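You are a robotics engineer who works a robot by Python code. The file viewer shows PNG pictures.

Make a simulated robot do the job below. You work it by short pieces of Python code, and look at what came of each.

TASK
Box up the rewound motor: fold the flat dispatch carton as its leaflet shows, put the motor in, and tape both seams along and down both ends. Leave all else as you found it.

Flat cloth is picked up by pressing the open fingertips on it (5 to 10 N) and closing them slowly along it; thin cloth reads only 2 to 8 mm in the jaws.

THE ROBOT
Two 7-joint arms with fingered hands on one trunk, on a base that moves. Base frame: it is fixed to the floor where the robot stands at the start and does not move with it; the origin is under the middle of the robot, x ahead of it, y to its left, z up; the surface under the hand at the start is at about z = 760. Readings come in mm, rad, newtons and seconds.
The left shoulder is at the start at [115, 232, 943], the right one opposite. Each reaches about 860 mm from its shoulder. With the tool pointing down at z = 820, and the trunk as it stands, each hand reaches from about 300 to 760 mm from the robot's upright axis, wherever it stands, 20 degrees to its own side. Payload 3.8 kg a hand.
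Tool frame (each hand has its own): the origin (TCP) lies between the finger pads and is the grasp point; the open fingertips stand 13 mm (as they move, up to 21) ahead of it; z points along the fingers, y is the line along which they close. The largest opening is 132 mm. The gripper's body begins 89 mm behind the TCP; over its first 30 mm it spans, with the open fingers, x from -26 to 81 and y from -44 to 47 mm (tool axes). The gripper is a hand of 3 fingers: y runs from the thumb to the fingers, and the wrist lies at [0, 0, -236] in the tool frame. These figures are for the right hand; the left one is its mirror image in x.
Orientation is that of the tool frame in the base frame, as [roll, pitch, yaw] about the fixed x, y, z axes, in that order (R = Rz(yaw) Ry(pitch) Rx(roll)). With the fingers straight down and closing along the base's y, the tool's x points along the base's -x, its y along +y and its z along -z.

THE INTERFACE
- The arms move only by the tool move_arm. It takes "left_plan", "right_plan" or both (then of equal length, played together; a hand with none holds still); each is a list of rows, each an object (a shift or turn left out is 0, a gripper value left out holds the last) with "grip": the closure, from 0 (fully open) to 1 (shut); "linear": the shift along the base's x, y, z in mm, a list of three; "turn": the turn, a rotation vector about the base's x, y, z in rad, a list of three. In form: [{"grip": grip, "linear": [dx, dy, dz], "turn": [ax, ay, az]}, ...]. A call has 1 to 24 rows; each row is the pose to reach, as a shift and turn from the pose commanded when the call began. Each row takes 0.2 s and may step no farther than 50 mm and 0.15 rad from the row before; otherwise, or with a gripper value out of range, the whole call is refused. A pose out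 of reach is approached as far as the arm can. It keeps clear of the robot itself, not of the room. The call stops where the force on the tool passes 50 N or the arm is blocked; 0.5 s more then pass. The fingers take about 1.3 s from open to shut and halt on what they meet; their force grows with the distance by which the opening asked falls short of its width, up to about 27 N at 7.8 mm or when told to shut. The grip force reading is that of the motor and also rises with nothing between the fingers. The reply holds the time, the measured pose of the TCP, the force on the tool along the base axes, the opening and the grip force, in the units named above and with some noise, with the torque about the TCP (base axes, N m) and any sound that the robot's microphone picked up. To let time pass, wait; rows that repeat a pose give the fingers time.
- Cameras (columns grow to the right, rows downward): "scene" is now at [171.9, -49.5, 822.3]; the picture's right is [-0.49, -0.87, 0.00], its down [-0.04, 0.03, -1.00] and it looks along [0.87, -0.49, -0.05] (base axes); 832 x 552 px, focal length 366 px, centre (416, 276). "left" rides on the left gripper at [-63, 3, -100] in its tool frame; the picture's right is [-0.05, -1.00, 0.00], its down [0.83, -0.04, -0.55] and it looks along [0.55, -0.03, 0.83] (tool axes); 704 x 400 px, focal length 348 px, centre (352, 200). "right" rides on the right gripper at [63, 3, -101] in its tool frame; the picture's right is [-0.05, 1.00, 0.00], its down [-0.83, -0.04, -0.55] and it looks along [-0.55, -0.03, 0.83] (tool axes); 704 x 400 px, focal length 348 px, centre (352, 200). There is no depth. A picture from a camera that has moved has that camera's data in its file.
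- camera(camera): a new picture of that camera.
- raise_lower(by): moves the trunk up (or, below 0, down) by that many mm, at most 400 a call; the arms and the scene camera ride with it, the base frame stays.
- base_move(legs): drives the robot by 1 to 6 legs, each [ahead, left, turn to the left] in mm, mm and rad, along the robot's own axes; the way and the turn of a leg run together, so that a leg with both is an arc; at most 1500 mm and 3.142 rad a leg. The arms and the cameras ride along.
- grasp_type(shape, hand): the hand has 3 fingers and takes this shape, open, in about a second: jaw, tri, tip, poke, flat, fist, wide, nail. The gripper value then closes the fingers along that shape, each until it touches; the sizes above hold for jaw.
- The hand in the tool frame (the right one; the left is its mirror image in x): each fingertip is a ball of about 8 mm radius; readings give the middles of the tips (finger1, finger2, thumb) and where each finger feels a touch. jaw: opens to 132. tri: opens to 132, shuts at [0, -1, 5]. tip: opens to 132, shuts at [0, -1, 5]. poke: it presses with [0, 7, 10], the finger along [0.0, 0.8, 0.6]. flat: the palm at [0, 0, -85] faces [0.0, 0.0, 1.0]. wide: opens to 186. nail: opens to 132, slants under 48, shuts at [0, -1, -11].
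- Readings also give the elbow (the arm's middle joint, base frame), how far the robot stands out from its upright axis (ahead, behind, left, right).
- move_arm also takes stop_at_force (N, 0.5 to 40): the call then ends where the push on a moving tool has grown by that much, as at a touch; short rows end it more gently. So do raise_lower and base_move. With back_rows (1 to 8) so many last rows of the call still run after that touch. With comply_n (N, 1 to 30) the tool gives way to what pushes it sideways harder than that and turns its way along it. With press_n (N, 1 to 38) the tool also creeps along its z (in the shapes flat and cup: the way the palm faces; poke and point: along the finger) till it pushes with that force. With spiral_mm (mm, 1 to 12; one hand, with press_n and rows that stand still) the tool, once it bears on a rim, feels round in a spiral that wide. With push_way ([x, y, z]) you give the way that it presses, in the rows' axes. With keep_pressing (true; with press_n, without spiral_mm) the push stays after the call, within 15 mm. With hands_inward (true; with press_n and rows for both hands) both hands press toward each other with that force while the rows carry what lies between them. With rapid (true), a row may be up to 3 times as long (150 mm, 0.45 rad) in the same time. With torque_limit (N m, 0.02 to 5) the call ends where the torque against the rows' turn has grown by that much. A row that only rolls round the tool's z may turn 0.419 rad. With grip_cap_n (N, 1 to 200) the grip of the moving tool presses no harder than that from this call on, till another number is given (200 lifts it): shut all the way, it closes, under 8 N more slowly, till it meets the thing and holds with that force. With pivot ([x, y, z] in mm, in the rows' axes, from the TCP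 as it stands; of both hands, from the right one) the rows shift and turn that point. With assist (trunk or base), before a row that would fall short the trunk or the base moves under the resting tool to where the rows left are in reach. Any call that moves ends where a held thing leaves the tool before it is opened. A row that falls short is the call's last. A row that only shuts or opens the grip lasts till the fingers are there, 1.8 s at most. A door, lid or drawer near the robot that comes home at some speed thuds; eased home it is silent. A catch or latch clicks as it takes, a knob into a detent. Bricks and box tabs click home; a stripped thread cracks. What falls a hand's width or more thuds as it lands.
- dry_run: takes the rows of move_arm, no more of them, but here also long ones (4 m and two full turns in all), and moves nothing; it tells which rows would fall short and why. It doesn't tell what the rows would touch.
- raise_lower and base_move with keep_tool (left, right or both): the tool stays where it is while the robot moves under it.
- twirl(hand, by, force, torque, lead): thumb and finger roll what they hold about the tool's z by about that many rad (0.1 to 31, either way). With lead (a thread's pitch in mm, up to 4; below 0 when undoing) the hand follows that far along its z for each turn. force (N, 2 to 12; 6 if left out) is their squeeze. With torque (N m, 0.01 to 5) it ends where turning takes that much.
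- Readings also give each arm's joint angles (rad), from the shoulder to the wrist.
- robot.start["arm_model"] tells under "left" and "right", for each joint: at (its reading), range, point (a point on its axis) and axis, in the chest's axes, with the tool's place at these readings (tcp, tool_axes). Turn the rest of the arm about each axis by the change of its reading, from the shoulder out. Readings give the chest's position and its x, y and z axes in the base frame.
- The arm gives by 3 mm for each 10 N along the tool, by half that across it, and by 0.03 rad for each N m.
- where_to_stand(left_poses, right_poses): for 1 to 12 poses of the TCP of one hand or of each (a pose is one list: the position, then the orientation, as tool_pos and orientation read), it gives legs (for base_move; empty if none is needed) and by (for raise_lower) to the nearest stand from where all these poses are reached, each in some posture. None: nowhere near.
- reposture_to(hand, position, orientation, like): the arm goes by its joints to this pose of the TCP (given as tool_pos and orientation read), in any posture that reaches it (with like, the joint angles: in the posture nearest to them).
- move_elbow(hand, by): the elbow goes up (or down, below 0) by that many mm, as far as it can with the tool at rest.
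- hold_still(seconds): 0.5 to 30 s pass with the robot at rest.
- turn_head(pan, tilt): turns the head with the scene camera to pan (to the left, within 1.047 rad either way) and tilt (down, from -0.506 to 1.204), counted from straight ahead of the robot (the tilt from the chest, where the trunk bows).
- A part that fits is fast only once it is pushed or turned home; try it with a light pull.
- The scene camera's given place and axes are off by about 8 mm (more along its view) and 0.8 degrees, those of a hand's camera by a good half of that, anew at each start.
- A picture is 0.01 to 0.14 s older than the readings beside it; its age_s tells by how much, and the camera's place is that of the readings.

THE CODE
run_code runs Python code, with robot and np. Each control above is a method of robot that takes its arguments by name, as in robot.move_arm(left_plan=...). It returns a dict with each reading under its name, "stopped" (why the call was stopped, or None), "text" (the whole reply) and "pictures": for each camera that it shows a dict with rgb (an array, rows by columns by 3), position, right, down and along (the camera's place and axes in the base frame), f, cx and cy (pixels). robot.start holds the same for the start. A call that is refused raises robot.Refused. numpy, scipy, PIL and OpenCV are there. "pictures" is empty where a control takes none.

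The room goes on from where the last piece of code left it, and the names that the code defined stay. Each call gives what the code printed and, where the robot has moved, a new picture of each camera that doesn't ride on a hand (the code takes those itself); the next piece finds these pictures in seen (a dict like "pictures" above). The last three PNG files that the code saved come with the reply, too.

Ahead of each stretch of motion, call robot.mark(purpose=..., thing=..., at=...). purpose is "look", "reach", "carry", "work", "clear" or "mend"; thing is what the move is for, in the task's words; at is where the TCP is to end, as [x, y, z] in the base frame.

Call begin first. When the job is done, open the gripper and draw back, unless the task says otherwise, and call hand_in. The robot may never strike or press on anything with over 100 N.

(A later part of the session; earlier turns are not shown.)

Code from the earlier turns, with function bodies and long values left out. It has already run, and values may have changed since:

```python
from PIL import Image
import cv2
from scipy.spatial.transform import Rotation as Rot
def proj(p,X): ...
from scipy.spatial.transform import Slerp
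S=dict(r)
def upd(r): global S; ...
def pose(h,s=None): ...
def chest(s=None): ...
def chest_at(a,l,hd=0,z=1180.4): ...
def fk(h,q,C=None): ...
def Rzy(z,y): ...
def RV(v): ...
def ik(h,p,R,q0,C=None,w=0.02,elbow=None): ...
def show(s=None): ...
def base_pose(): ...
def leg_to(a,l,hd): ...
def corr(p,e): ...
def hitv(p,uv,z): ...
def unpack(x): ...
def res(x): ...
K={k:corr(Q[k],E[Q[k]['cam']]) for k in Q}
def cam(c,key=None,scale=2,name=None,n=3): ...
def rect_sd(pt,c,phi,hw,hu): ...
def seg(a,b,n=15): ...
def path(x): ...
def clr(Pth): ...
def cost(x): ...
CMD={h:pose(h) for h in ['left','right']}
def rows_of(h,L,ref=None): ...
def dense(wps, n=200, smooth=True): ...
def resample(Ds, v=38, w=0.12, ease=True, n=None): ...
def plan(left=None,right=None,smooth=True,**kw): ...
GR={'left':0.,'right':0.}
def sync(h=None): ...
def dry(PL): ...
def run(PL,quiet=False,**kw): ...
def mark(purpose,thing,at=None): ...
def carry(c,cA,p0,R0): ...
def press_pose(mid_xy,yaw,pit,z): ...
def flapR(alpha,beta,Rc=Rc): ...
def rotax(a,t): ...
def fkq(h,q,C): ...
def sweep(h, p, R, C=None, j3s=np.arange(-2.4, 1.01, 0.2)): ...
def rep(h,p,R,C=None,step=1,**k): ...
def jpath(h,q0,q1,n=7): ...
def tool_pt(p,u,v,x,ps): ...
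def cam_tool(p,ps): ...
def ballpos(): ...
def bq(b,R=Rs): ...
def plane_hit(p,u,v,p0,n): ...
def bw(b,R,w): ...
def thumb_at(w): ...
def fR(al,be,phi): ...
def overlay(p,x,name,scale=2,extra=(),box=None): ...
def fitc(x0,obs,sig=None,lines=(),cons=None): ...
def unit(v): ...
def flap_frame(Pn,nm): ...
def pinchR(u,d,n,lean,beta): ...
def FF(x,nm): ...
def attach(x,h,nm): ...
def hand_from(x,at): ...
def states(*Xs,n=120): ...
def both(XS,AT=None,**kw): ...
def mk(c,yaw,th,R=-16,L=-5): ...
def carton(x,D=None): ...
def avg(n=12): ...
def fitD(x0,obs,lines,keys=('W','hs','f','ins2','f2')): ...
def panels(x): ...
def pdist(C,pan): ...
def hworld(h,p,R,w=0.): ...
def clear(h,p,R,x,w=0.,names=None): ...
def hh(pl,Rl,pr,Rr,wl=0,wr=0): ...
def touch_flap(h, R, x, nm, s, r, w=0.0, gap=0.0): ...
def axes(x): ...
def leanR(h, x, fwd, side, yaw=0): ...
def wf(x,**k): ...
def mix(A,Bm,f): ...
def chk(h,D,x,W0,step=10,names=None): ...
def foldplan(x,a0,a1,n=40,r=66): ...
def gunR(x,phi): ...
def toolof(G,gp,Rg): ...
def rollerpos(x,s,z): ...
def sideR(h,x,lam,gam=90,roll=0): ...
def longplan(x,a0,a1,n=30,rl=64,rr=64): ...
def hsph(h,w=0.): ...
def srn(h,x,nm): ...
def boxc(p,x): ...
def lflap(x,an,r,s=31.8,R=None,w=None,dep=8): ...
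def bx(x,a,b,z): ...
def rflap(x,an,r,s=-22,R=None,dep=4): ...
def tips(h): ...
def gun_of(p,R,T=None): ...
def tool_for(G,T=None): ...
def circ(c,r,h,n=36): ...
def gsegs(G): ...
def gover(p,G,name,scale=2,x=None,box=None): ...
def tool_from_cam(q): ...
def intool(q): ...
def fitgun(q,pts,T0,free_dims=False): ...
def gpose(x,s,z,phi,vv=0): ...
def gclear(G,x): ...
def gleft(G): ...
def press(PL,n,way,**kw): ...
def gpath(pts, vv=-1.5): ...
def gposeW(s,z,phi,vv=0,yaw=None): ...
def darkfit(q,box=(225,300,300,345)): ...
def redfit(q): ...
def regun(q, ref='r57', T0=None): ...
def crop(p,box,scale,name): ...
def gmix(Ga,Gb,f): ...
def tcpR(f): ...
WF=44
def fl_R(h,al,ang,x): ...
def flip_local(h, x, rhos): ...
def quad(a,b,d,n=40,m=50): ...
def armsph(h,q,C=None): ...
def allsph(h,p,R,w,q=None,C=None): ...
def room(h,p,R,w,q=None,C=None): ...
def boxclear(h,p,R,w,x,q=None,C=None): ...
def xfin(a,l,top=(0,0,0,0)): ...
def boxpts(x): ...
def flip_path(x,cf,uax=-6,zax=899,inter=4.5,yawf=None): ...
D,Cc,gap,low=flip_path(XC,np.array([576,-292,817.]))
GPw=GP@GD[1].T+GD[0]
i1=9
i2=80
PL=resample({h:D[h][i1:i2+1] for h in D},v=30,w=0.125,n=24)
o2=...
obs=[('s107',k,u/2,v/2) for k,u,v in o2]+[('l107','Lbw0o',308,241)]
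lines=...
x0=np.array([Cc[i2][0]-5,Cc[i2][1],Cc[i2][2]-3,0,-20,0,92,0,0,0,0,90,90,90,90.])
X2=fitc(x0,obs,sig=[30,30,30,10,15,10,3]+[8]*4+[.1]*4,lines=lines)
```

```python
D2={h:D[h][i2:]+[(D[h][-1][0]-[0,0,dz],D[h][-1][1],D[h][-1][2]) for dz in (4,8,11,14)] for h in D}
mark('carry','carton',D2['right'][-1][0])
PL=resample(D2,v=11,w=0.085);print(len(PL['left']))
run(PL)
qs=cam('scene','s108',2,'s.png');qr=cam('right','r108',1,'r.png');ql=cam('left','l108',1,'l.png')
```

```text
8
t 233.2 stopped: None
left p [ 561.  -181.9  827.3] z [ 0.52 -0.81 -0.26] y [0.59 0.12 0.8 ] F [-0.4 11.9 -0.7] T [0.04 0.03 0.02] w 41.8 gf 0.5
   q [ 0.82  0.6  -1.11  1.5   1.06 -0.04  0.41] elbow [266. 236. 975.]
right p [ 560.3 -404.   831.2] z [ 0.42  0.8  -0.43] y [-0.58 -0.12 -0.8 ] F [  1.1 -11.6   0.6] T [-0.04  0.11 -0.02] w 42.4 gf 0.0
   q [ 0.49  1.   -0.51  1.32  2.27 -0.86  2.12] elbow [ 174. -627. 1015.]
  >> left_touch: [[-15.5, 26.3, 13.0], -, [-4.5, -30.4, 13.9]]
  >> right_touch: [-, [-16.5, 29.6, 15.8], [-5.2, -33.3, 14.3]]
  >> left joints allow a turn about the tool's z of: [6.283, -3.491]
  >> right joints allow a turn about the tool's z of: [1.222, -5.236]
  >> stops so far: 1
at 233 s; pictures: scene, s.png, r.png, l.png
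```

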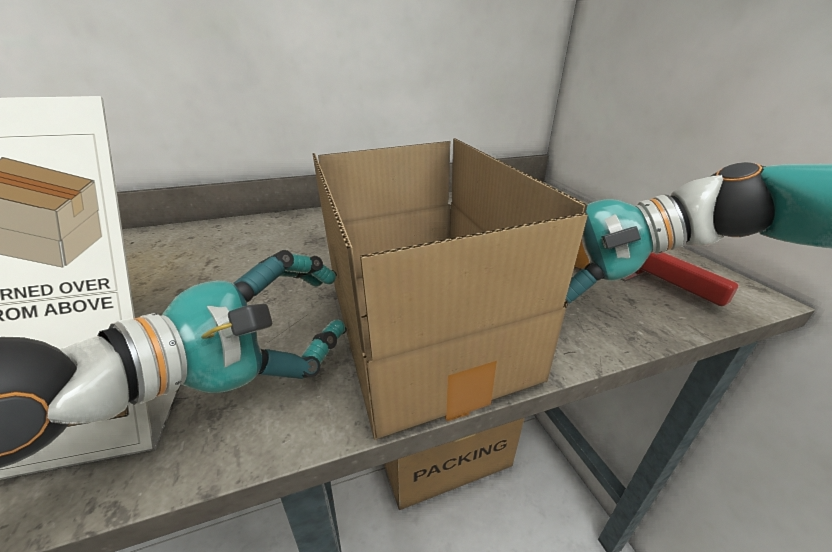

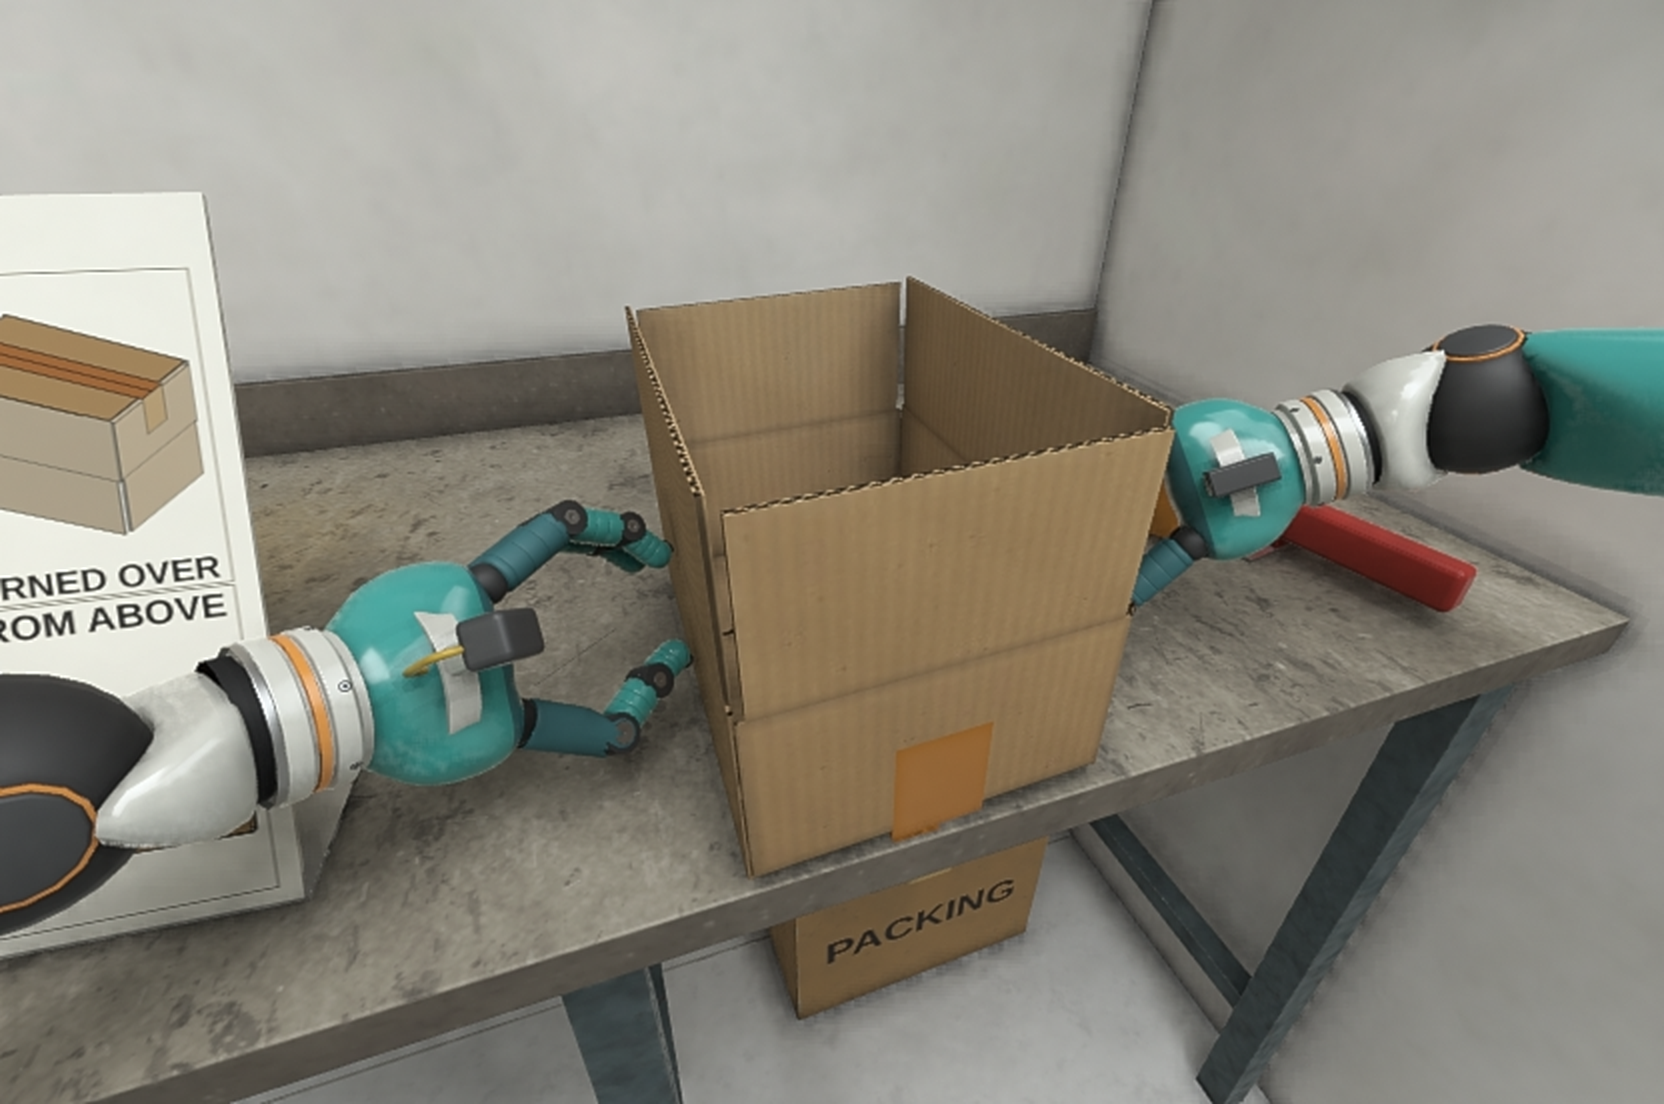

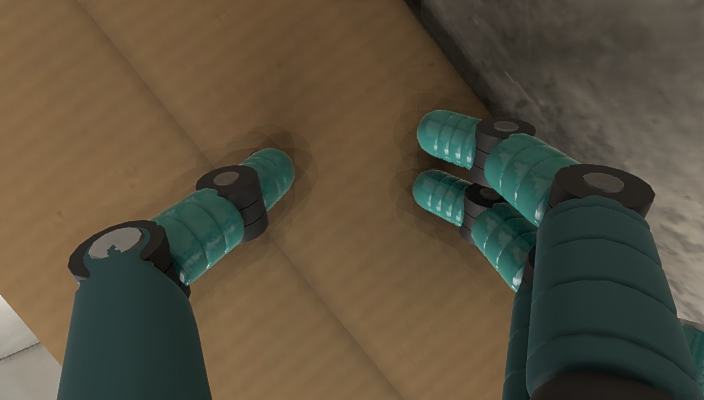

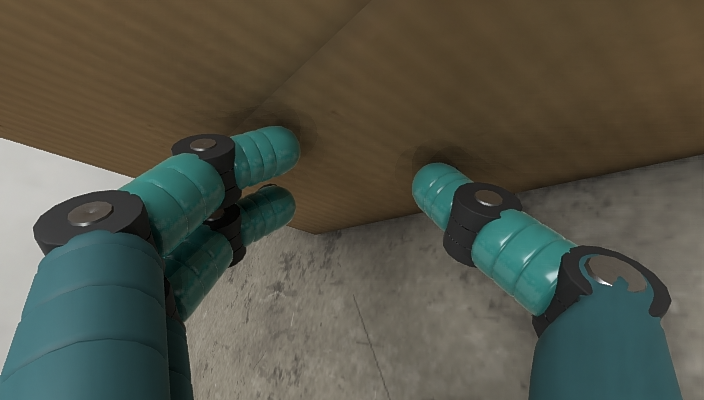

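```python
o2=[('Ltf0',628,307),('Ltf1',699,493),('Ftf1',637,312),('Ftf0',899,283),('Rtf1',908,277),('Rtf0',1168,408),('Ntf0',724,514),('Ntf1',1171,429),('Lbw1o',749,877),('Rbw0o',1093,762),('Ltw1o',729,710),('Rtw0o',1134,607)]
obs=[('s108',k,u/2,v/2) for k,u,v in o2]+[('l108','Lbw0o',316,234)]
lines=[('l108','Lbw0o','Lbw1o',703,154),('l108','Lbw0o','Lbw1o',520,190),('l108','Lth0o','Lth1o',368,0),('l108','Lth0o','Lth1o',245,115),('r108','Rbw0o','Rbw1o',405,0),('r108','Rbw0o','Rbw1o',495,117),('r108','Rth0o','Rth1o',70,0),('r108','Rth0o','Rth1o',398,397)]
X3=fitc([570,-292,815,0,0,0,91,0,0,0,0,90,90,90,90.],obs,sig=[30,30,5,10,5,5,3]+[8]*4+[.1]*4,lines=lines)
x=xfin(X3[0],X3[1])
def mR(th,sd): 
    th=np.radians(th);y=np.array([np.cos(th),0,np.sin(th)]);z=np.array([np.sin(th),0,-np.cos(th)]);s=np.radians(sd)
    return Rzy(np.cos(s)*z+np.sin(s)*np.array([0,1,0]),y)
for th in (20,25,30,35):
    for sd in (0,6):
        R=mR(th,sd);p=bx(x,6,-9,804);c=clear('right',p,R,x,85);
        o=[]
        for zc in (931,1000,1060,1120,1180):
            q,e=ik('right',np.array([975,-372,797.]),R,np.array([1.8,.8,-1,.8,1.2,-1.2,.5]),chest_at(166,-215,0,zc));o.append((zc,round(e),round(q[3],2)))
        print(th,sd,{k:v for k,v in c.items() if k[1]=='t'},o)
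```

```text
fit [ 566.2 -291.8  814.9   -0.2   -0.4   -2.7   90.2   -1.7    3.1    1.7   -2.9   90.    90.    90.    90. ] res [-1.2  0.8  1.1  2.7 -4.6  2.1 -0.8  0.4 -1.8 -0.5  1.3  1.4 -7.8  3.1 -0.6  0.7 -0.2 -0.4  0.   1.3 -3.4  0.8 -1.9 -1.4 -1.8 -0.6  5.3  2.4  4.2  0.6 -0.7
 -2.  -3.9 -2.5]
20 0 {'Rt': 30.1, 'Ft': 66.5, 'Lt': 14.1, 'Nt': 32.6} [(931, 1, np.float64(0.19)), (1000, 13, np.float64(0.19)), (1060, 29, np.float64(0.19)), (1120, 51, np.float64(0.19)), (1180, 79, np.float64(0.19))]
20 6 {'Rt': 18.6, 'Ft': 66.6, 'Lt': 25.8, 'Nt': 31.9} [(931, 0, np.float64(0.29)), (1000, 12, np.float64(0.19)), (1060, 28, np.float64(0.19)), (1120, 50, np.float64(0.19)), (1180, 78, np.float64(0.19))]
25 0 {'Rt': 30.1, 'Ft': 68.5, 'Lt': 14.1, 'Nt': 16.5} [(931, 0, np.float64(0.67)), (1000, 0, np.float64(0.19)), (1060, 17, np.float64(0.19)), (1120, 39, np.float64(0.19)), (1180, 68, np.float64(0.19))]
25 6 {'Rt': 18.6, 'Ft': 68.8, 'Lt': 25.8, 'Nt': 15.9} [(931, 0, np.float64(0.7)), (1000, 0, np.float64(0.34)), (1060, 15, np.float64(0.19)), (1120, 38, np.float64(0.19)), (1180, 67, np.float64(0.19))]
30 0 {'Rt': 30.1, 'Ft': 71.3, 'Lt': 14.1, 'Nt': 0.6} [(931, 0, np.float64(0.88)), (1000, 0, np.float64(0.67)), (1060, 5, np.float64(0.19)), (1120, 28, np.float64(0.19)), (1180, 59, np.float64(0.19))]
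30 6 {'Rt': 18.2, 'Ft': 71.7, 'Lt': 25.8, 'Nt': 0.2} [(931, 0, np.float64(0.9)), (1000, 0, np.float64(0.69)), (1060, 3, np.float64(0.19)), (1120, 27, np.float64(0.19)), (1180, 58, np.float64(0.19))]
35 0 {'Rt': 30.1, 'Ft': 74.7, 'Lt': 14.1, 'Nt': -15.6} [(931, 0, np.float64(1.04)), (1000, 0, np.float64(0.86)), (1060, 0, np.float64(0.53)), (1120, 18, np.float64(0.19)), (1180, 50, np.float64(0.19))]
35 6 {'Rt': 17.8, 'Ft': 74.9, 'Lt': 25.8, 'Nt': -16.5} [(931, 0, np.float64(1.05)), (1000, 0, np.float64(0.88)), (1060, 0, np.float64(0.57)), (1120, 17, np.float64(0.19)), (1180, 49, np.float64(0.19))]
at 233 s; pictures: none, as the robot has not moved
```

```python
for hd in (0.25,0.35,0.45):
    for lb in (-160,-220,-280):
        o=[]
        for th in (23,26,29):
            q,e=ik('right',np.array([975,-372,797.]),mR(th,5),np.array([1.3,.8,-0.5,.8,1.2,-1.2,.5]),chest_at(166,lb,hd));o.append((th,round(e),round(float(q[3]),2)))
        print(hd,lb,o)
L=[]
for k,p in K.items():
    M=np.array([400,-130,150.]);d=(M-p['position'])@p['along']
    if d<50: continue
    uv=proj(p,M);h_,w_=p['rgb'].shape[:2]
    if 40<uv[0]<w_-40 and 30<uv[1]<h_-30: L.append((k,uv.round(),p['position'].round()))
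print([(e[0],e[2].tolist()) for e in L])
```

```text
0.25 -160 [(23, 26, 0.19), (26, 19, 0.19), (29, 13, 0.19)]
0.25 -220 [(23, 27, 0.19), (26, 21, 0.19), (29, 14, 0.19)]
0.25 -280 [(23, 33, 0.19), (26, 27, 0.19), (29, 20, 0.19)]
0.35 -160 [(23, 10, 0.19), (26, 3, 0.19), (29, 0, 0.43)]
0.35 -220 [(23, 11, 0.19), (26, 4, 0.19), (29, 0, 0.39)]
0.35 -280 [(23, 16, 0.19), (26, 9, 0.19), (29, 3, 0.19)]
0.45 -160 [(23, 0, 0.47), (26, 0, 0.63), (29, 0, 0.74)]
0.45 -220 [(23, 0, 0.46), (26, 0, 0.63), (29, 0, 0.74)]
0.45 -280 [(23, 0, 0.23), (26, 0, 0.53), (29, 0, 0.66)]
[('left', [469.0, 176.0, 1096.0]), ('left3', [470.0, 176.0, 1352.0]), ('r4', [567.0, -242.0, 1116.0]), ('l5', [599.0, -128.0, 1352.0]), ('r20', [759.0, -61.0, 944.0]), ('r25', [595.0, -404.0, 1156.0]), ('l25', [600.0, -129.0, 1348.0]), ('l26', [659.0, -204.0, 1192.0]), ('l27', [660.0, -215.0, 1133.0]), ('l28', [591.0, -193.0, 1132.0]), ('r28', [601.0, -485.0, 1126.0]), ('l29', [563.0, -160.0, 1133.0]), ('r29', [619.0, -453.0, 1125.0]), ('l30', [562.0, -160.0, 1131.0]), ('r30', [522.0, -456.0, 1124.0]), ('l31', [562.0, -160.0, 1131.0]), ('r31', [522.0, -456.0, 1124.0]), ('l32', [555.0, -163.0, 1132.0]), ('r32', [608.0, -438.0, 1128.0]), ('l33', [563.0, -159.0, 1130.0]), ('r33', [515.0, -445.0, 1125.0]), ('l34', [555.0, -159.0, 1128.0]), ('r34', [520.0, -444.0, 1127.0]), ('l35', [548.0, -157.0, 1121.0]), ('r35', [518.0, -441.0, 1119.0]), ('l36', [477.0, -261.0, 1124.0]), ('r36', [803.0, -347.0, 1129.0]), ('l37', [562.0, -279.0, 1104.0]), ('r37', [716.0, -331.0, 1106.0]), ('l38', [556.0, -277.0, 1051.0]), ('r38', [704.0, -333.0, 1053.0]), ('l39', [547.0, -276.0, 1027.0]), ('r39', [708.0, -332.0, 1035.0]), ('l40', [558.0, -265.0, 1112.0]), ('r40', [700.0, -341.0, 1106.0]), ('l41', [533.0, -143.0, 1125.0]), ('r41', [569.0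, -462.0, 1131.0]), ('l42', [531.0, -159.0, 1131.0]), ('r42', [570.0, -441.0, 1136.0]), ('l43', [542.0, -140.0, 1133.0]), ('r43', [572.0, -287.0, 1106.0]), ('l44', [587.0, -144.0, 1133.0]), ('r44', [613.0, -291.0, 1134.0]), ('r47', [613.0, -317.0, 1063.0]), ('l48', [585.0, -236.0, 1100.0]), ('r49', [593.0, -488.0, 1137.0]), ('r50', [590.0, -419.0, 1119.0]), ('r51', [601.0, -397.0, 1088.0]), ('r58', [745.0, -416.0, 1111.0]), ('r59', [785.0, -419.0, 1111.0]), ('r60', [779.0, -418.0, 1112.0]), ('r61', [775.0, -418.0, 1113.0]), ('r62', [775.0, -418.0, 1141.0]), ('r63', [687.0, -417.0, 1177.0]), ('r64', [752.0, -417.0, 1179.0]), ('r65', [751.0, -418.0, 1176.0]), ('r66', [680.0, -416.0, 1177.0]), ('l59', [580.0, -230.0, 1079.0]), ('r67', [416.0, -410.0, 1164.0]), ('l60', [580.0, -230.0, 1079.0]), ('l61', [579.0, -229.0, 1080.0]), ('r69', [358.0, -407.0, 1134.0]), ('r70', [359.0, -409.0, 1133.0]), ('r100', [359.0, -409.0, 1133.0]), ('l100', [578.0, -230.0, 1080.0]), ('l101', [581.0, -231.0, 1079.0]), ('r103', [392.0, -410.0, 1097.0]), ('r106', [519.0, -501.0, 1046.0])]
at 233 s; pictures: none, as the robot has not moved
```

```python
ks=['left3','l5','l25','r25','r36','r67','r64','l40','r69']
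ims=[]
for k in ks:
    im=K[k]['rgb'].copy();cv2.putText(im,k,(10,25),0,0.9,(255,0,0),2);ims.append(im)
Image.fromarray(np.vstack([np.hstack(ims[i:i+3]) for i in (0,3,6)])).save('m.png')
```

```text
at 233 s; pictures: none, as the robot has not moved
```

View /tmp/m.png

```text
The path /tmp/m.png does not exist. Please provide a valid path.
```

```python
import os;print(os.getcwd())
Image.fromarray(np.vstack([np.hstack(ims[i:i+3]) for i in (0,3,6)])).resize((1760,1000)).save('m2.png')
```

```text
/workdir/runs/start0
at 233 s; pictures: m2.png
```

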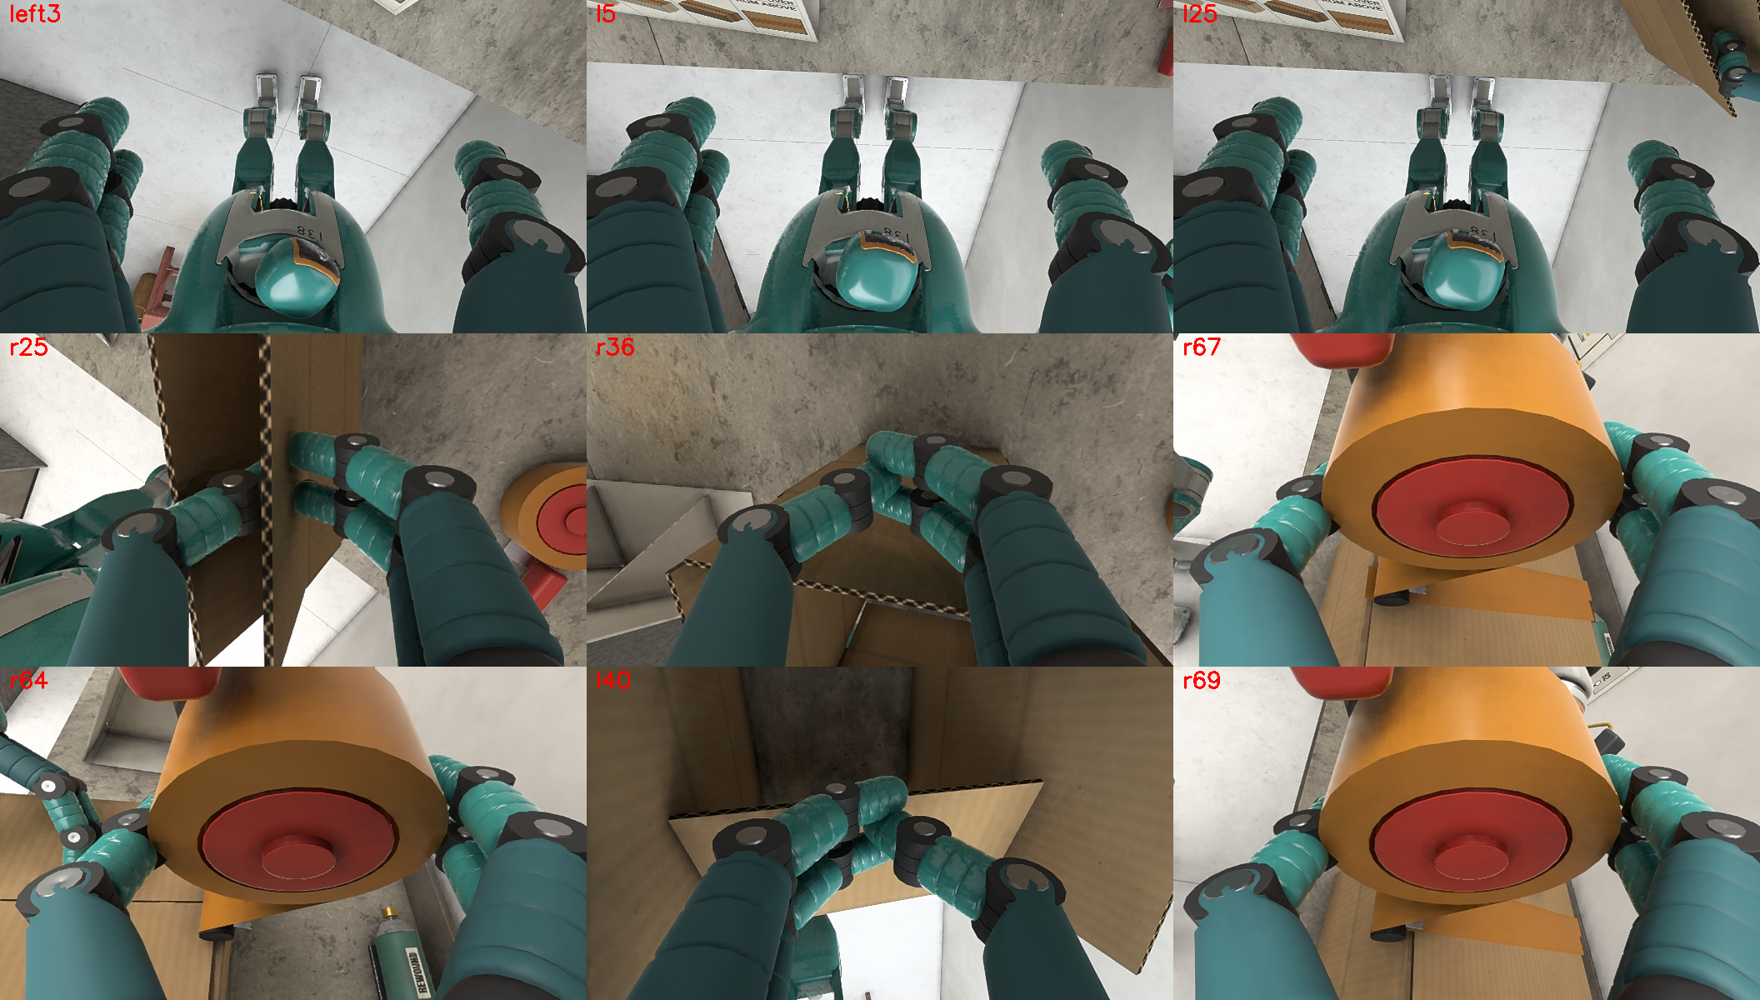

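```python
def swingroll(Ra,Rb,sign):
    za,zb=Ra[:,2],Rb[:,2];ax=np.cross(za,zb);an=np.arctan2(np.linalg.norm(ax),za@zb);ax=unit(ax)
    M=(RV(ax*an)@Ra).T@Rb;ro=np.arctan2(M[1,0],M[0,0])
    if sign and np.sign(ro)!=sign: ro+=sign*2*np.pi
    return (lambda f,g=None:RV(ax*an*(f if g is None else g))@Ra@RV(np.array([0,0,ro*f]))),np.degrees(an),np.degrees(ro)
B1=(152,-185,0.5);(a0,l0),h0=base_pose();print(a0,l0,h0)
def ride(p,R,Ba,Bb):
    Q=Rot.from_euler('z',Bb[2]-Ba[2]).as_matrix();return np.array([Bb[0],Bb[1],0])+Q@(p-[Ba[0],Ba[1],0]),Q@R
RM=mR(25,5);Rb_=ride(np.zeros(3),RM,B1,(a0,l0,h0))[1]
pr0,Rr0=CMD['right']
for sg in (1,-1):
    fR,an,ro=swingroll(Rr0,Rb_,sg);q=np.array(S['right_joint angles'])
    for f in np.linspace(0,1,12): q,e=ik('right',pr0+np.array([-30,-160,190])*f,fR(f),q)
    print(sg,an,ro,q.round(2),e)
```

```text
35.1209251198232 -129.45180809369862 0.008000000000000007
1 63.01917256372166 226.56911480872932 [ 2.05 -0.06  2.02  1.93  1.83  1.28  2.12] 0.004992583007178373
-1 63.01917256372166 -133.43088519127068 [ 0.94  1.58 -0.66  1.91  1.33 -1.36  1.12] 7.961136363712212e-05
at 233 s; pictures: none, as the robot has not moved
```

```python
XB=X3.copy();XB[4:6]=0;XB[2]=814.5;u_,v_,k_=axes(XB)
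fR,an,ro=swingroll(Rr0,Rb_,-1)
gM=1-92/186
wayR=[(pr0+[0,-26,4],Rr0,GR['right']),(np.array([548,-480,890.]),fR(0.16,0.25),GR['right']),(np.array([535,-535,975.]),fR(0.5,0.7),0.65),(np.array([530,-548,1025.]),fR(0.8,1),gM)]
pl0,Rl0=CMD['left'];RLp=Rzy([0,-0.62,-0.78],[1,0,0]);sl=Slerp([0,1],Rot.from_matrix([Rl0,RLp]));gP=1-100/132
wayL=[(pl0+[-6,22,8],Rl0,GR['left']),(np.array([530,-146,900.]),sl(0.3).as_matrix(),GR['left']),(np.array([505,-135,1000.]),RLp,gP)]
Dr=dense([CMD['right']+(GR['right'],)]+wayR);Dl=dense([CMD['left']+(GR['left'],)]+wayL)
a=resample({'right':Dr},v=40,w=0.13)['right'];n=len(a);print(n)
b=resample({'left':Dl},v=40,w=0.13,n=n)['left'];PL={'left':b,'right':a}
for h,W0 in (('left',132),('right',186)):
    q=np.array(S[h+'_joint angles'])
    for p,R,g in PL[h]:
        q,e=ik(h,p,R,q);w=W0*(1-g);A,r=hworld(h,p,R,w)
        print(h,p.round(),q.round(2),room(h,p,R,w,q),boxclear(h,p,R,w,XB,q),round((np.linalg.norm(A[:,None]-GPw[None],axis=2)-r[:,None]).min()))
p,R,g=a[-1];qe=q
for f in np.linspace(0,1,6):
    Bf=tuple(np.array([a0,l0,h0])*(1-f)+np.array(B1)*f);p2,R2=ride(p,R,(a0,l0,h0),Bf);Cf=chest_at(*Bf)
    ql_,e=ik('left',b[-1][0],b[-1][1],np.array([1.3,.6,-1,1.6,0,.5,-1.]) if f==0 else ql_,Cf)
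    print(p2.round(),boxclear('right',p2,R2,92,XB,qe,Cf),room('right',p2,R2,92,qe,Cf),'left',ql_.round(2),room('left',b[-1][0],b[-1][1],100,ql_,Cf),hh(b[-1][0],b[-1][1],p2,R2,100,92))
r=dry(PL)
```

```text
19
left [ 558. -177.  830.] [ 0.84  0.62 -1.14  1.51  1.08 -0.01  0.43] {'stand': 24, 'bench': 26, 'wall': 624} ('Lw', 4) 384
left [ 554. -164.  836.] [ 0.82  0.67 -1.13  1.56  1.08 -0.02  0.43] {'stand': 20, 'bench': 33, 'wall': 638} ('Lw', 18) 399
left [ 548. -158.  847.] [ 0.79  0.69 -1.05  1.64  1.06 -0.15  0.48] {'stand': 21, 'bench': 48, 'wall': 643} ('Lt', 24) 406
left [ 543. -153.  861.] [ 0.78  0.71 -0.98  1.71  1.03 -0.27  0.56] {'stand': 29, 'bench': 66, 'wall': 648} ('Lt', 28) 413
left [ 538. -150.  876.] [ 0.79  0.73 -0.94  1.77  1.02 -0.38  0.64] {'stand': 40, 'bench': 84, 'wall': 650} ('Lt', 31) 419
left [ 533. -147.  891.] [ 0.81  0.75 -0.92  1.82  1.03 -0.48  0.71] {'stand': 51, 'bench': 101, 'wall': 652} ('Lt', 34) 425
left [ 529. -146.  903.] [ 0.85  0.77 -0.9   1.85  1.06 -0.56  0.77] {'stand': 60, 'bench': 114, 'wall': 654} ('Lt', 35) 429
left [ 526. -144.  913.] [ 0.89  0.79 -0.9   1.87  1.11 -0.63  0.81] {'stand': 64, 'bench': 124, 'wall': 655} ('Lt', 37) 433
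left [ 523. -142.  924.] [ 0.92  0.8  -0.89  1.88  1.16 -0.7   0.85] {'stand': 67, 'bench': 134, 'wall': 657} ('Lt', 39) 437
left [ 520. -141.  934.] [ 0.97  0.81 -0.88  1.89  1.22 -0.77  0.89] {'stand': 70, 'bench': 145, 'wall': 658} ('Lt', 40) 441
left [ 517. -140.  944.] [ 1.01  0.82 -0.88  1.89  1.28 -0.83  0.92] {'stand': 71, 'bench': 155, 'wall': 659} ('Lt', 42) 444
left [ 514. -139.  954.] [ 1.05  0.82 -0.87  1.88  1.34 -0.89  0.94] {'stand': 73, 'bench': 166, 'wall': 660} ('Lt', 44) 448
left [ 512. -138.  963.] [ 1.09  0.82 -0.86  1.86  1.4  -0.95  0.96] {'stand': 74, 'bench': 176, 'wall': 661} ('Lt', 47) 451
left [ 510. -137.  971.] [ 1.12  0.82 -0.86  1.84  1.46 -1.01  0.98] {'stand': 76, 'bench': 187, 'wall': 661} ('Lt', 50) 454
left [ 508. -136.  979.] [ 1.16  0.81 -0.86  1.81  1.52 -1.07  1.  ] {'stand': 77, 'bench': 197, 'wall': 662} ('Lt', 54) 456
left [ 507. -135.  987.] [ 1.2   0.8  -0.85  1.77  1.57 -1.12  1.02] {'stand': 78, 'bench': 207, 'wall': 662} ('Lt', 56) 458
left [ 506. -135.  994.] [ 1.23  0.79 -0.85  1.73  1.62 -1.18  1.03] {'stand': 79, 'bench': 215, 'wall': 663} ('Lt', 59) 459
left [ 505. -135.  998.] [ 1.25  0.78 -0.85  1.7   1.66 -1.22  1.04] {'stand': 79, 'bench': 217, 'wall': 663} ('Lt', 60) 460
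left [ 505. -135. 1000.] [ 1.27  0.77 -0.86  1.68  1.68 -1.23  1.04] {'stand': 79, 'bench': 218, 'wall': 663} ('Lt', 61) 460
right [ 559. -417.  833.] [ 0.48  1.01 -0.49  1.29  2.29 -0.9   2.09] {'stand': 373, 'bench': 31, 'wall': 138} ('Rw', 15) 60
right [ 558. -439.  842.] [ 0.48  1.07 -0.48  1.31  2.27 -0.9   2.07] {'stand': 393, 'bench': 41, 'wall': 127} ('Rw', 35) 60
right [ 555. -456.  858.] [ 0.47  1.15 -0.47  1.39  2.21 -0.87  2.07] {'stand': 408, 'bench': 59, 'wall': 113} ('Rt', 50) 79
right [ 551. -470.  876.] [ 0.45  1.23 -0.46  1.48  2.14 -0.84  2.09] {'stand': 420, 'bench': 78, 'wall': 101} ('Rt', 61) 107
right [ 548. -481.  891.] [ 0.44  1.3  -0.45  1.56  2.07 -0.8   2.11] {'stand': 429, 'bench': 95, 'wall': 92} ('Rt', 69) 107
right [ 545. -492.  905.] [ 0.47  1.36 -0.46  1.6   2.01 -0.83  2.1 ] {'stand': 435, 'bench': 107, 'wall': 87} ('Rt', 76) 108
right [ 543. -501.  918.] [ 0.5   1.41 -0.47  1.63  1.95 -0.85  2.09] {'stand': 441, 'bench': 119, 'wall': 84} ('Rt', 81) 110
right [ 541. -510.  930.] [ 0.53  1.46 -0.48  1.67  1.89 -0.87  2.07] {'stand': 447, 'bench': 132, 'wall': 82} ('Rt', 87) 114
right [ 539. -518.  942.] [ 0.56  1.5  -0.49  1.71  1.82 -0.9   2.06] {'stand': 452, 'bench': 145, 'wall': 80} ('Rt', 91) 121
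right [ 538. -525.  953.] [ 0.58  1.54 -0.5   1.75  1.74 -0.92  2.05] {'stand': 455, 'bench': 158, 'wall': 79} ('Rt', 95) 130
right [ 536. -531.  964.] [ 0.61  1.57 -0.51  1.79  1.66 -0.94  2.04] {'stand': 457, 'bench': 171, 'wall': 79} ('Rt', 99) 141
right [ 535. -535.  974.] [ 0.64  1.59 -0.52  1.84  1.58 -0.97  2.03] {'stand': 459, 'bench': 185, 'wall': 79} ('Rt', 102) 150
right [ 534. -538.  984.] [ 0.69  1.59 -0.53  1.85  1.54 -1.05  1.96] {'stand': 460, 'bench': 198, 'wall': 81} ('Rt', 104) 160
right [ 533. -541.  993.] [ 0.75  1.59 -0.55  1.86  1.5  -1.13  1.89] {'stand': 462, 'bench': 211, 'wall': 83} ('Rt', 107) 170
right [ 532. -544. 1002.] [ 0.8   1.58 -0.57  1.87  1.46 -1.2   1.82] {'stand': 465, 'bench': 223, 'wall': 85} ('Rt', 110) 181
right [ 531. -546. 1010.] [ 0.85  1.57 -0.58  1.88  1.42 -1.27  1.75] {'stand': 468, 'bench': 226, 'wall': 87} ('Rt', 113) 192
right [ 531. -547. 1018.] [ 0.9   1.56 -0.61  1.9   1.37 -1.34  1.67] {'stand': 472, 'bench': 229, 'wall': 89} ('Rt', 116) 204
right [ 530. -548. 1023.] [ 0.93  1.55 -0.62  1.91  1.33 -1.38  1.62] {'stand': 474, 'bench': 230, 'wall': 90} ('Rt', 118) 212
right [ 530. -548. 1025.] [ 0.94  1.55 -0.63  1.92  1.32 -1.4   1.6 ] {'stand': 472, 'bench': 231, 'wall': 91} ('Rt', 119) 216
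[ 530. -548. 1025.] ('Rt', 119) {'stand': 472, 'bench': 231, 'wall': 94} left [ 1.55  0.91 -1.29  1.69 -1.18  0.93 -2.17] {'stand': 79, 'bench': 218, 'wall': 663} 339.4
[ 592. -508. 1025.] ('Rt', 86) {'stand': 425, 'bench': 231, 'wall': 100} left [ 1.57  0.84 -1.29  1.7  -1.18  0.94 -2.19] {'stand': 79, 'bench': 218, 'wall': 663} 296.8
[ 649. -465. 1025.] ('Rt', 53) {'stand': 382, 'bench': 231, 'wall': 110} left [ 1.58  0.77 -1.29  1.71 -1.18  0.95 -2.21] {'stand': 79, 'bench': 218, 'wall': 663} 260.3
[ 700. -419. 1025.] ('Rt', 33) {'stand': 342, 'bench': 231, 'wall': 125} left [ 1.6   0.71 -1.29  1.72 -1.17  0.97 -2.24] {'stand': 79, 'bench': 218, 'wall': 663} 230.7
[ 746. -371. 1025.] ('Ft', 40) {'stand': 303, 'bench': 231, 'wall': 145} left [ 1.61  0.66 -1.29  1.74 -1.16  0.99 -2.27] {'stand': 79, 'bench': 218, 'wall': 663} 210.0
[ 786. -320. 1025.] ('Ft', 62) {'stand': 268, 'bench': 231, 'wall': 169} left [ 1.62  0.61 -1.28  1.75 -1.15  1.01 -2.3 ] {'stand': 79, 'bench': 218, 'wall': 663} 199.2
DRY 19 rows: every row is in reach
left fingertips at the last pose, as now bent (base frame): [[445.0, -326.0, 1005.0], [453.0, -310.0, 990.0], [397.0, -298.0, 998.0]]
right fingertips at the last pose, as now bent (base frame): [[321.0, -726.0, 1035.0], [299.0, -733.0, 1028.0], [297.0, -673.0, 1012.0]]
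at 233 s; pictures: scene
```

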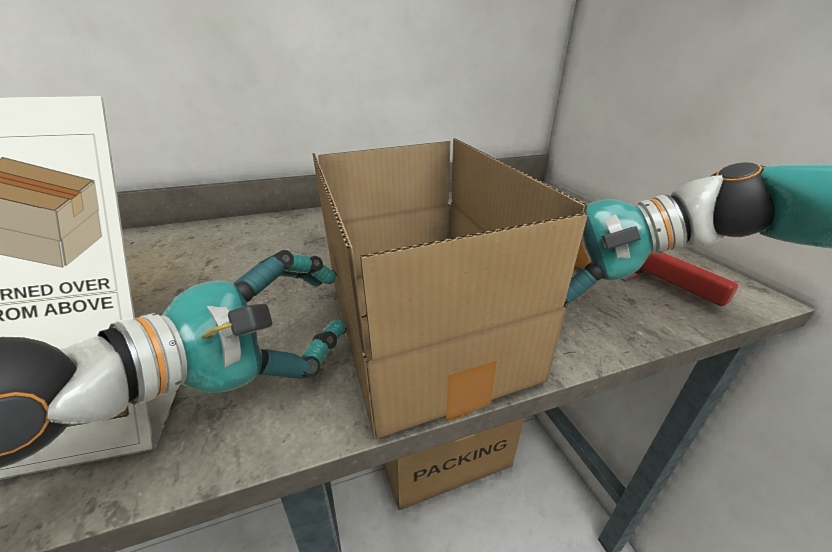

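```python
gl,gr=GR['left']-0.06,GR['right']-0.045
s_l=(pl0+[0,7,-1],Rl0,gl);s_r=(pr0+[0,-7,-1],Rr0,gr)
wayR[0]=(pr0+[0,-28,4],Rr0,gr);wayR[1]=wayR[1][:2]+(gr,);wayL[0]=(pl0+[-8,22,8],Rl0,gl);wayL[1]=wayL[1][:2]+(gl,)
a=resample({'right':dense([s_r]+wayR)},n=19)['right'];b=resample({'left':dense([s_l]+wayL)},n=19)['left']
PL={'left':[s_l]+b,'right':[s_r]+a}
mark('clear','carton',wayR[-1][0])
run(PL)
qs=cam('scene','s109',2,'s.png');ql=cam('left','l109',2,'l.png')
```

```text
t 237.7 stopped: None
left p [ 503.9 -135.6 1001.1] z [ 0.   -0.62 -0.79] y [ 1.  0. -0.] F [ 0.5 -0.5  1.1] T [0.01 0.   0.02] w 98.4 gf 0.0
   q [ 1.23  0.73 -0.8   1.68  1.63 -1.29  1.05] elbow [ 336.  248. 1106.]
right p [ 529.7 -549.7 1026.2] z [ 0.41 -0.13 -0.9 ] y [ 0.52 -0.78  0.35] F [ 0.9  0.5 -0.5] T [0.01 0.   0.  ] w 89.5 gf 0.0
   q [ 0.95  1.56 -0.65  1.92  1.32 -1.39  1.6 ] elbow [ 178. -678. 1212.]
  >> left joints allow a turn about the tool's z of: [4.014, -1.92]
  >> right joints allow a turn about the tool's z of: [1.396, -4.538]
  >> stops so far: 1
at 238 s; pictures: scene, s.png, l.png
```

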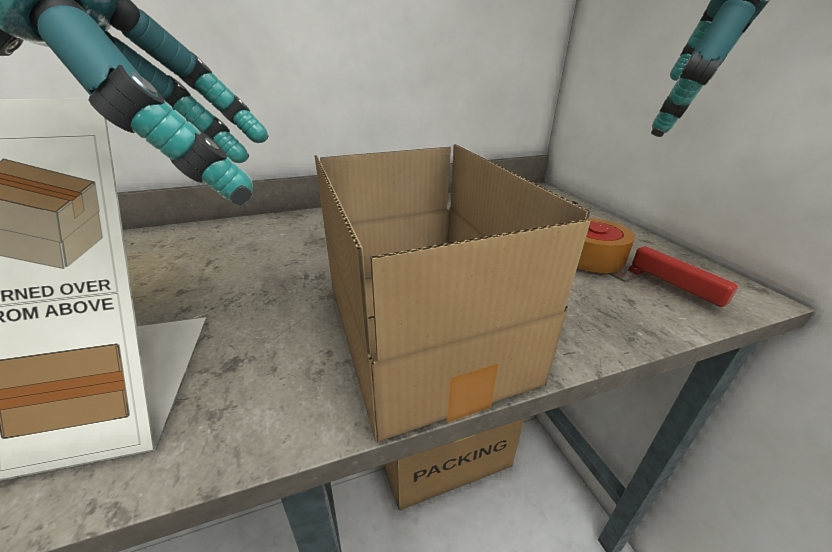

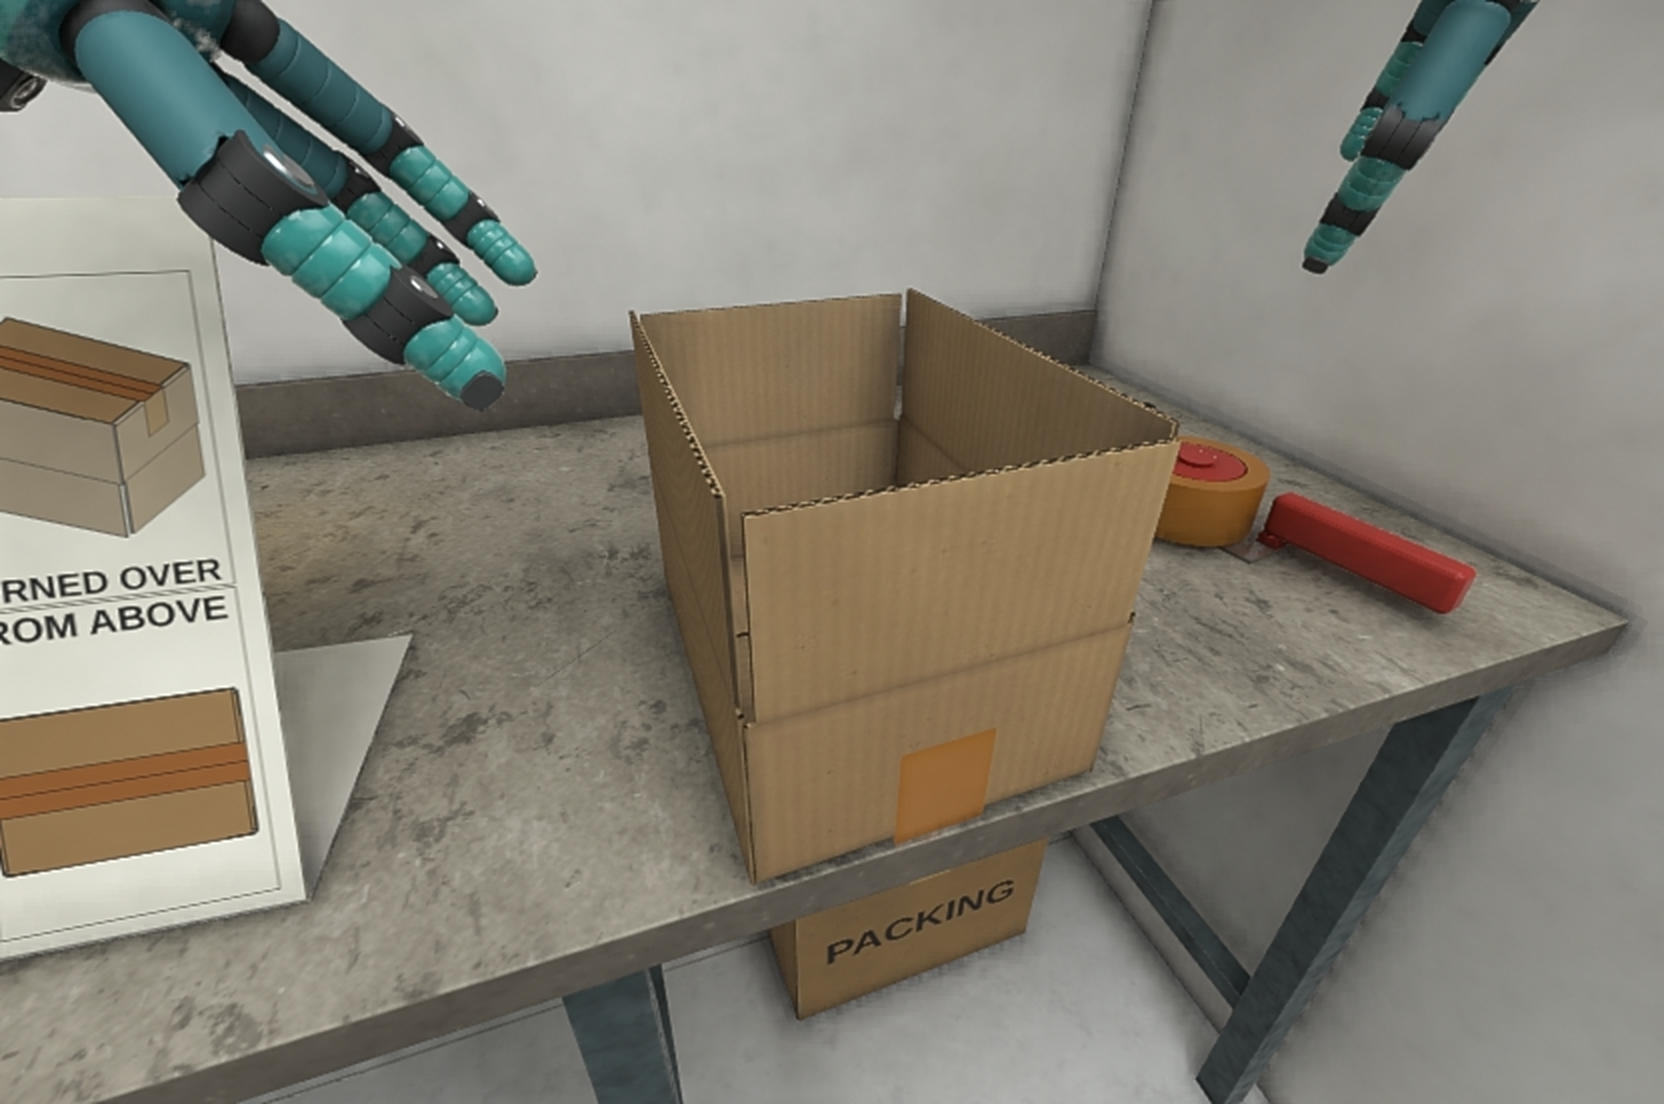

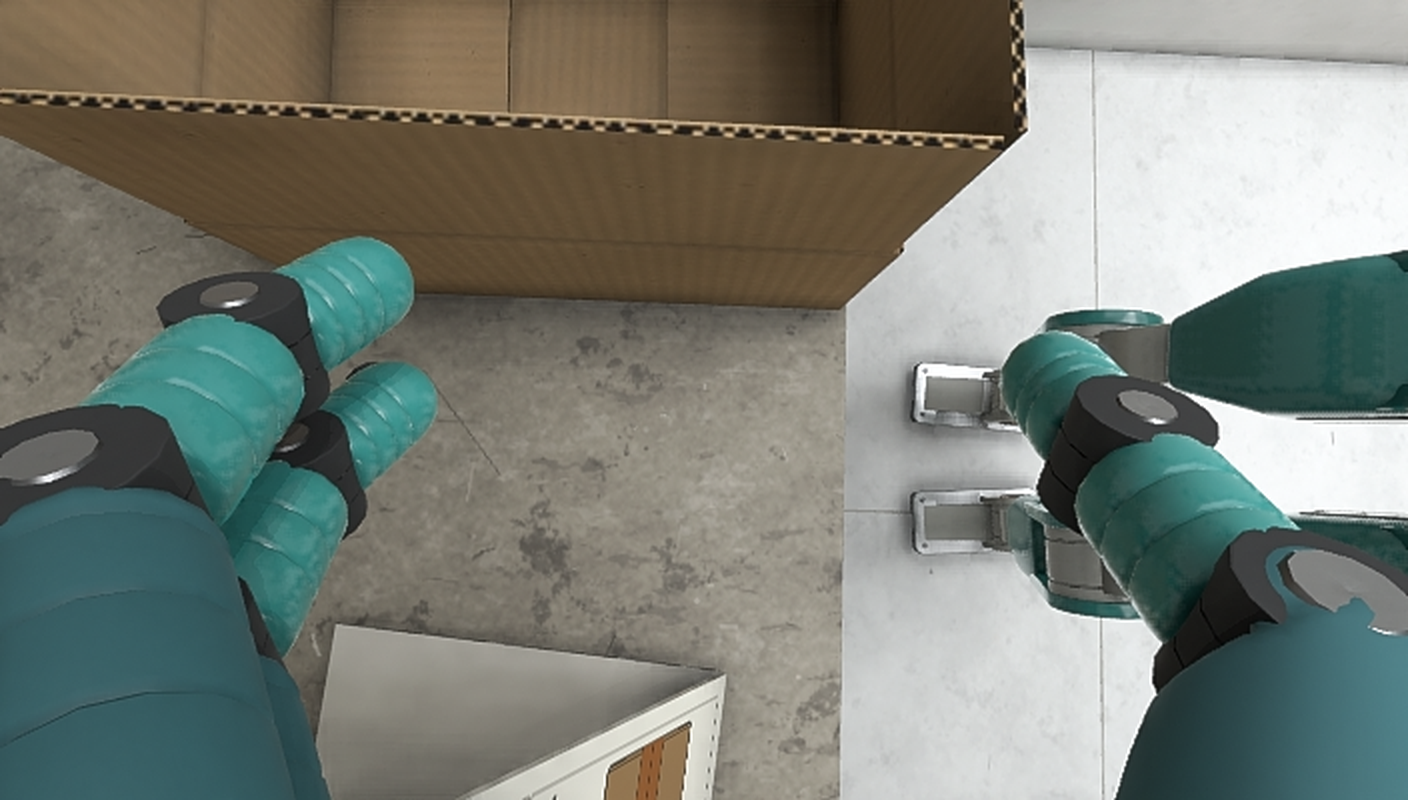

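```python
leg=leg_to(*B1);print(leg)
mark('reach','motor',ride(*pose('right'),(a0,l0,h0),B1)[0])
r=upd(robot.base_move(legs=[leg],keep_tool='left'));sync();show();print(base_pose(),chest()[0])
```

```text
[100.17834495187145, -83.97948490873313, 0.492]
t 242.3 stopped: None
left p [ 503.8 -135.  1002.8] z [ 0.   -0.62 -0.78] y [1. 0. 0.] F [ 0.1 -0.2  0.1] T [-0.   -0.02 -0.01] w 98.4 gf 0.0
   q [ 1.32  0.44 -0.9   1.74  1.68 -1.37  0.93] elbow [ 308.  218. 1099.]
right p [ 784.6 -317.2 1025.5] z [ 0.42  0.09 -0.9 ] y [ 0.83 -0.45  0.34] F [-0.9 -0.  -0.1] T [-0.    0.01  0.03] w 89.5 gf 0.1
   q [ 0.96  1.55 -0.65  1.92  1.32 -1.39  1.6 ] elbow [ 535. -596. 1212.]
  >> stops so far: 1
(array([ 154.573, -187.084]), 0.506) [ 137.042 -195.005 1181.3  ]
at 242 s; pictures: scene
```

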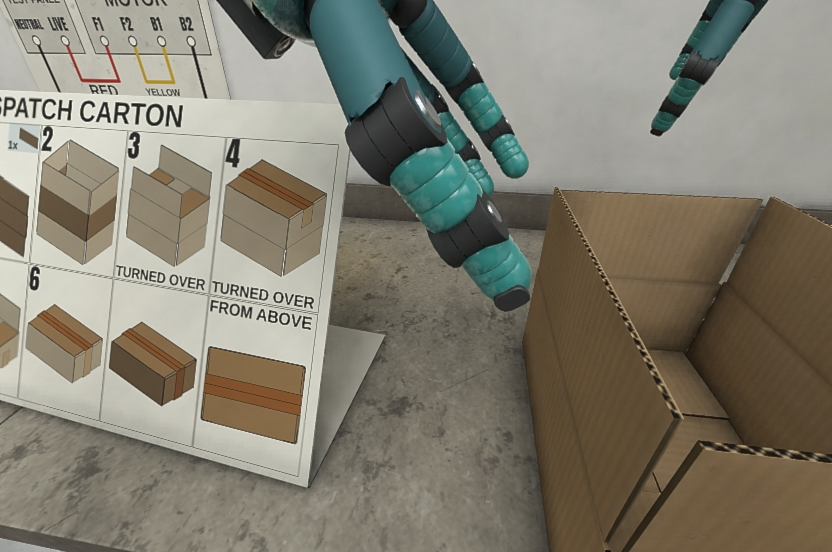

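```python
mark('look','carton')
upd(robot.turn_head(pan=-0.95,tilt=0.6))
qr=cam('right','r110',2,'r.png');qs=cam('scene','s110',2,'s.png');ql=cam('left','l110',2,'l.png');print(qr['position'])
```

```text
[ 763.245 -276.152 1137.322]
at 244 s; pictures: scene, r.png, s.png, l.png
```

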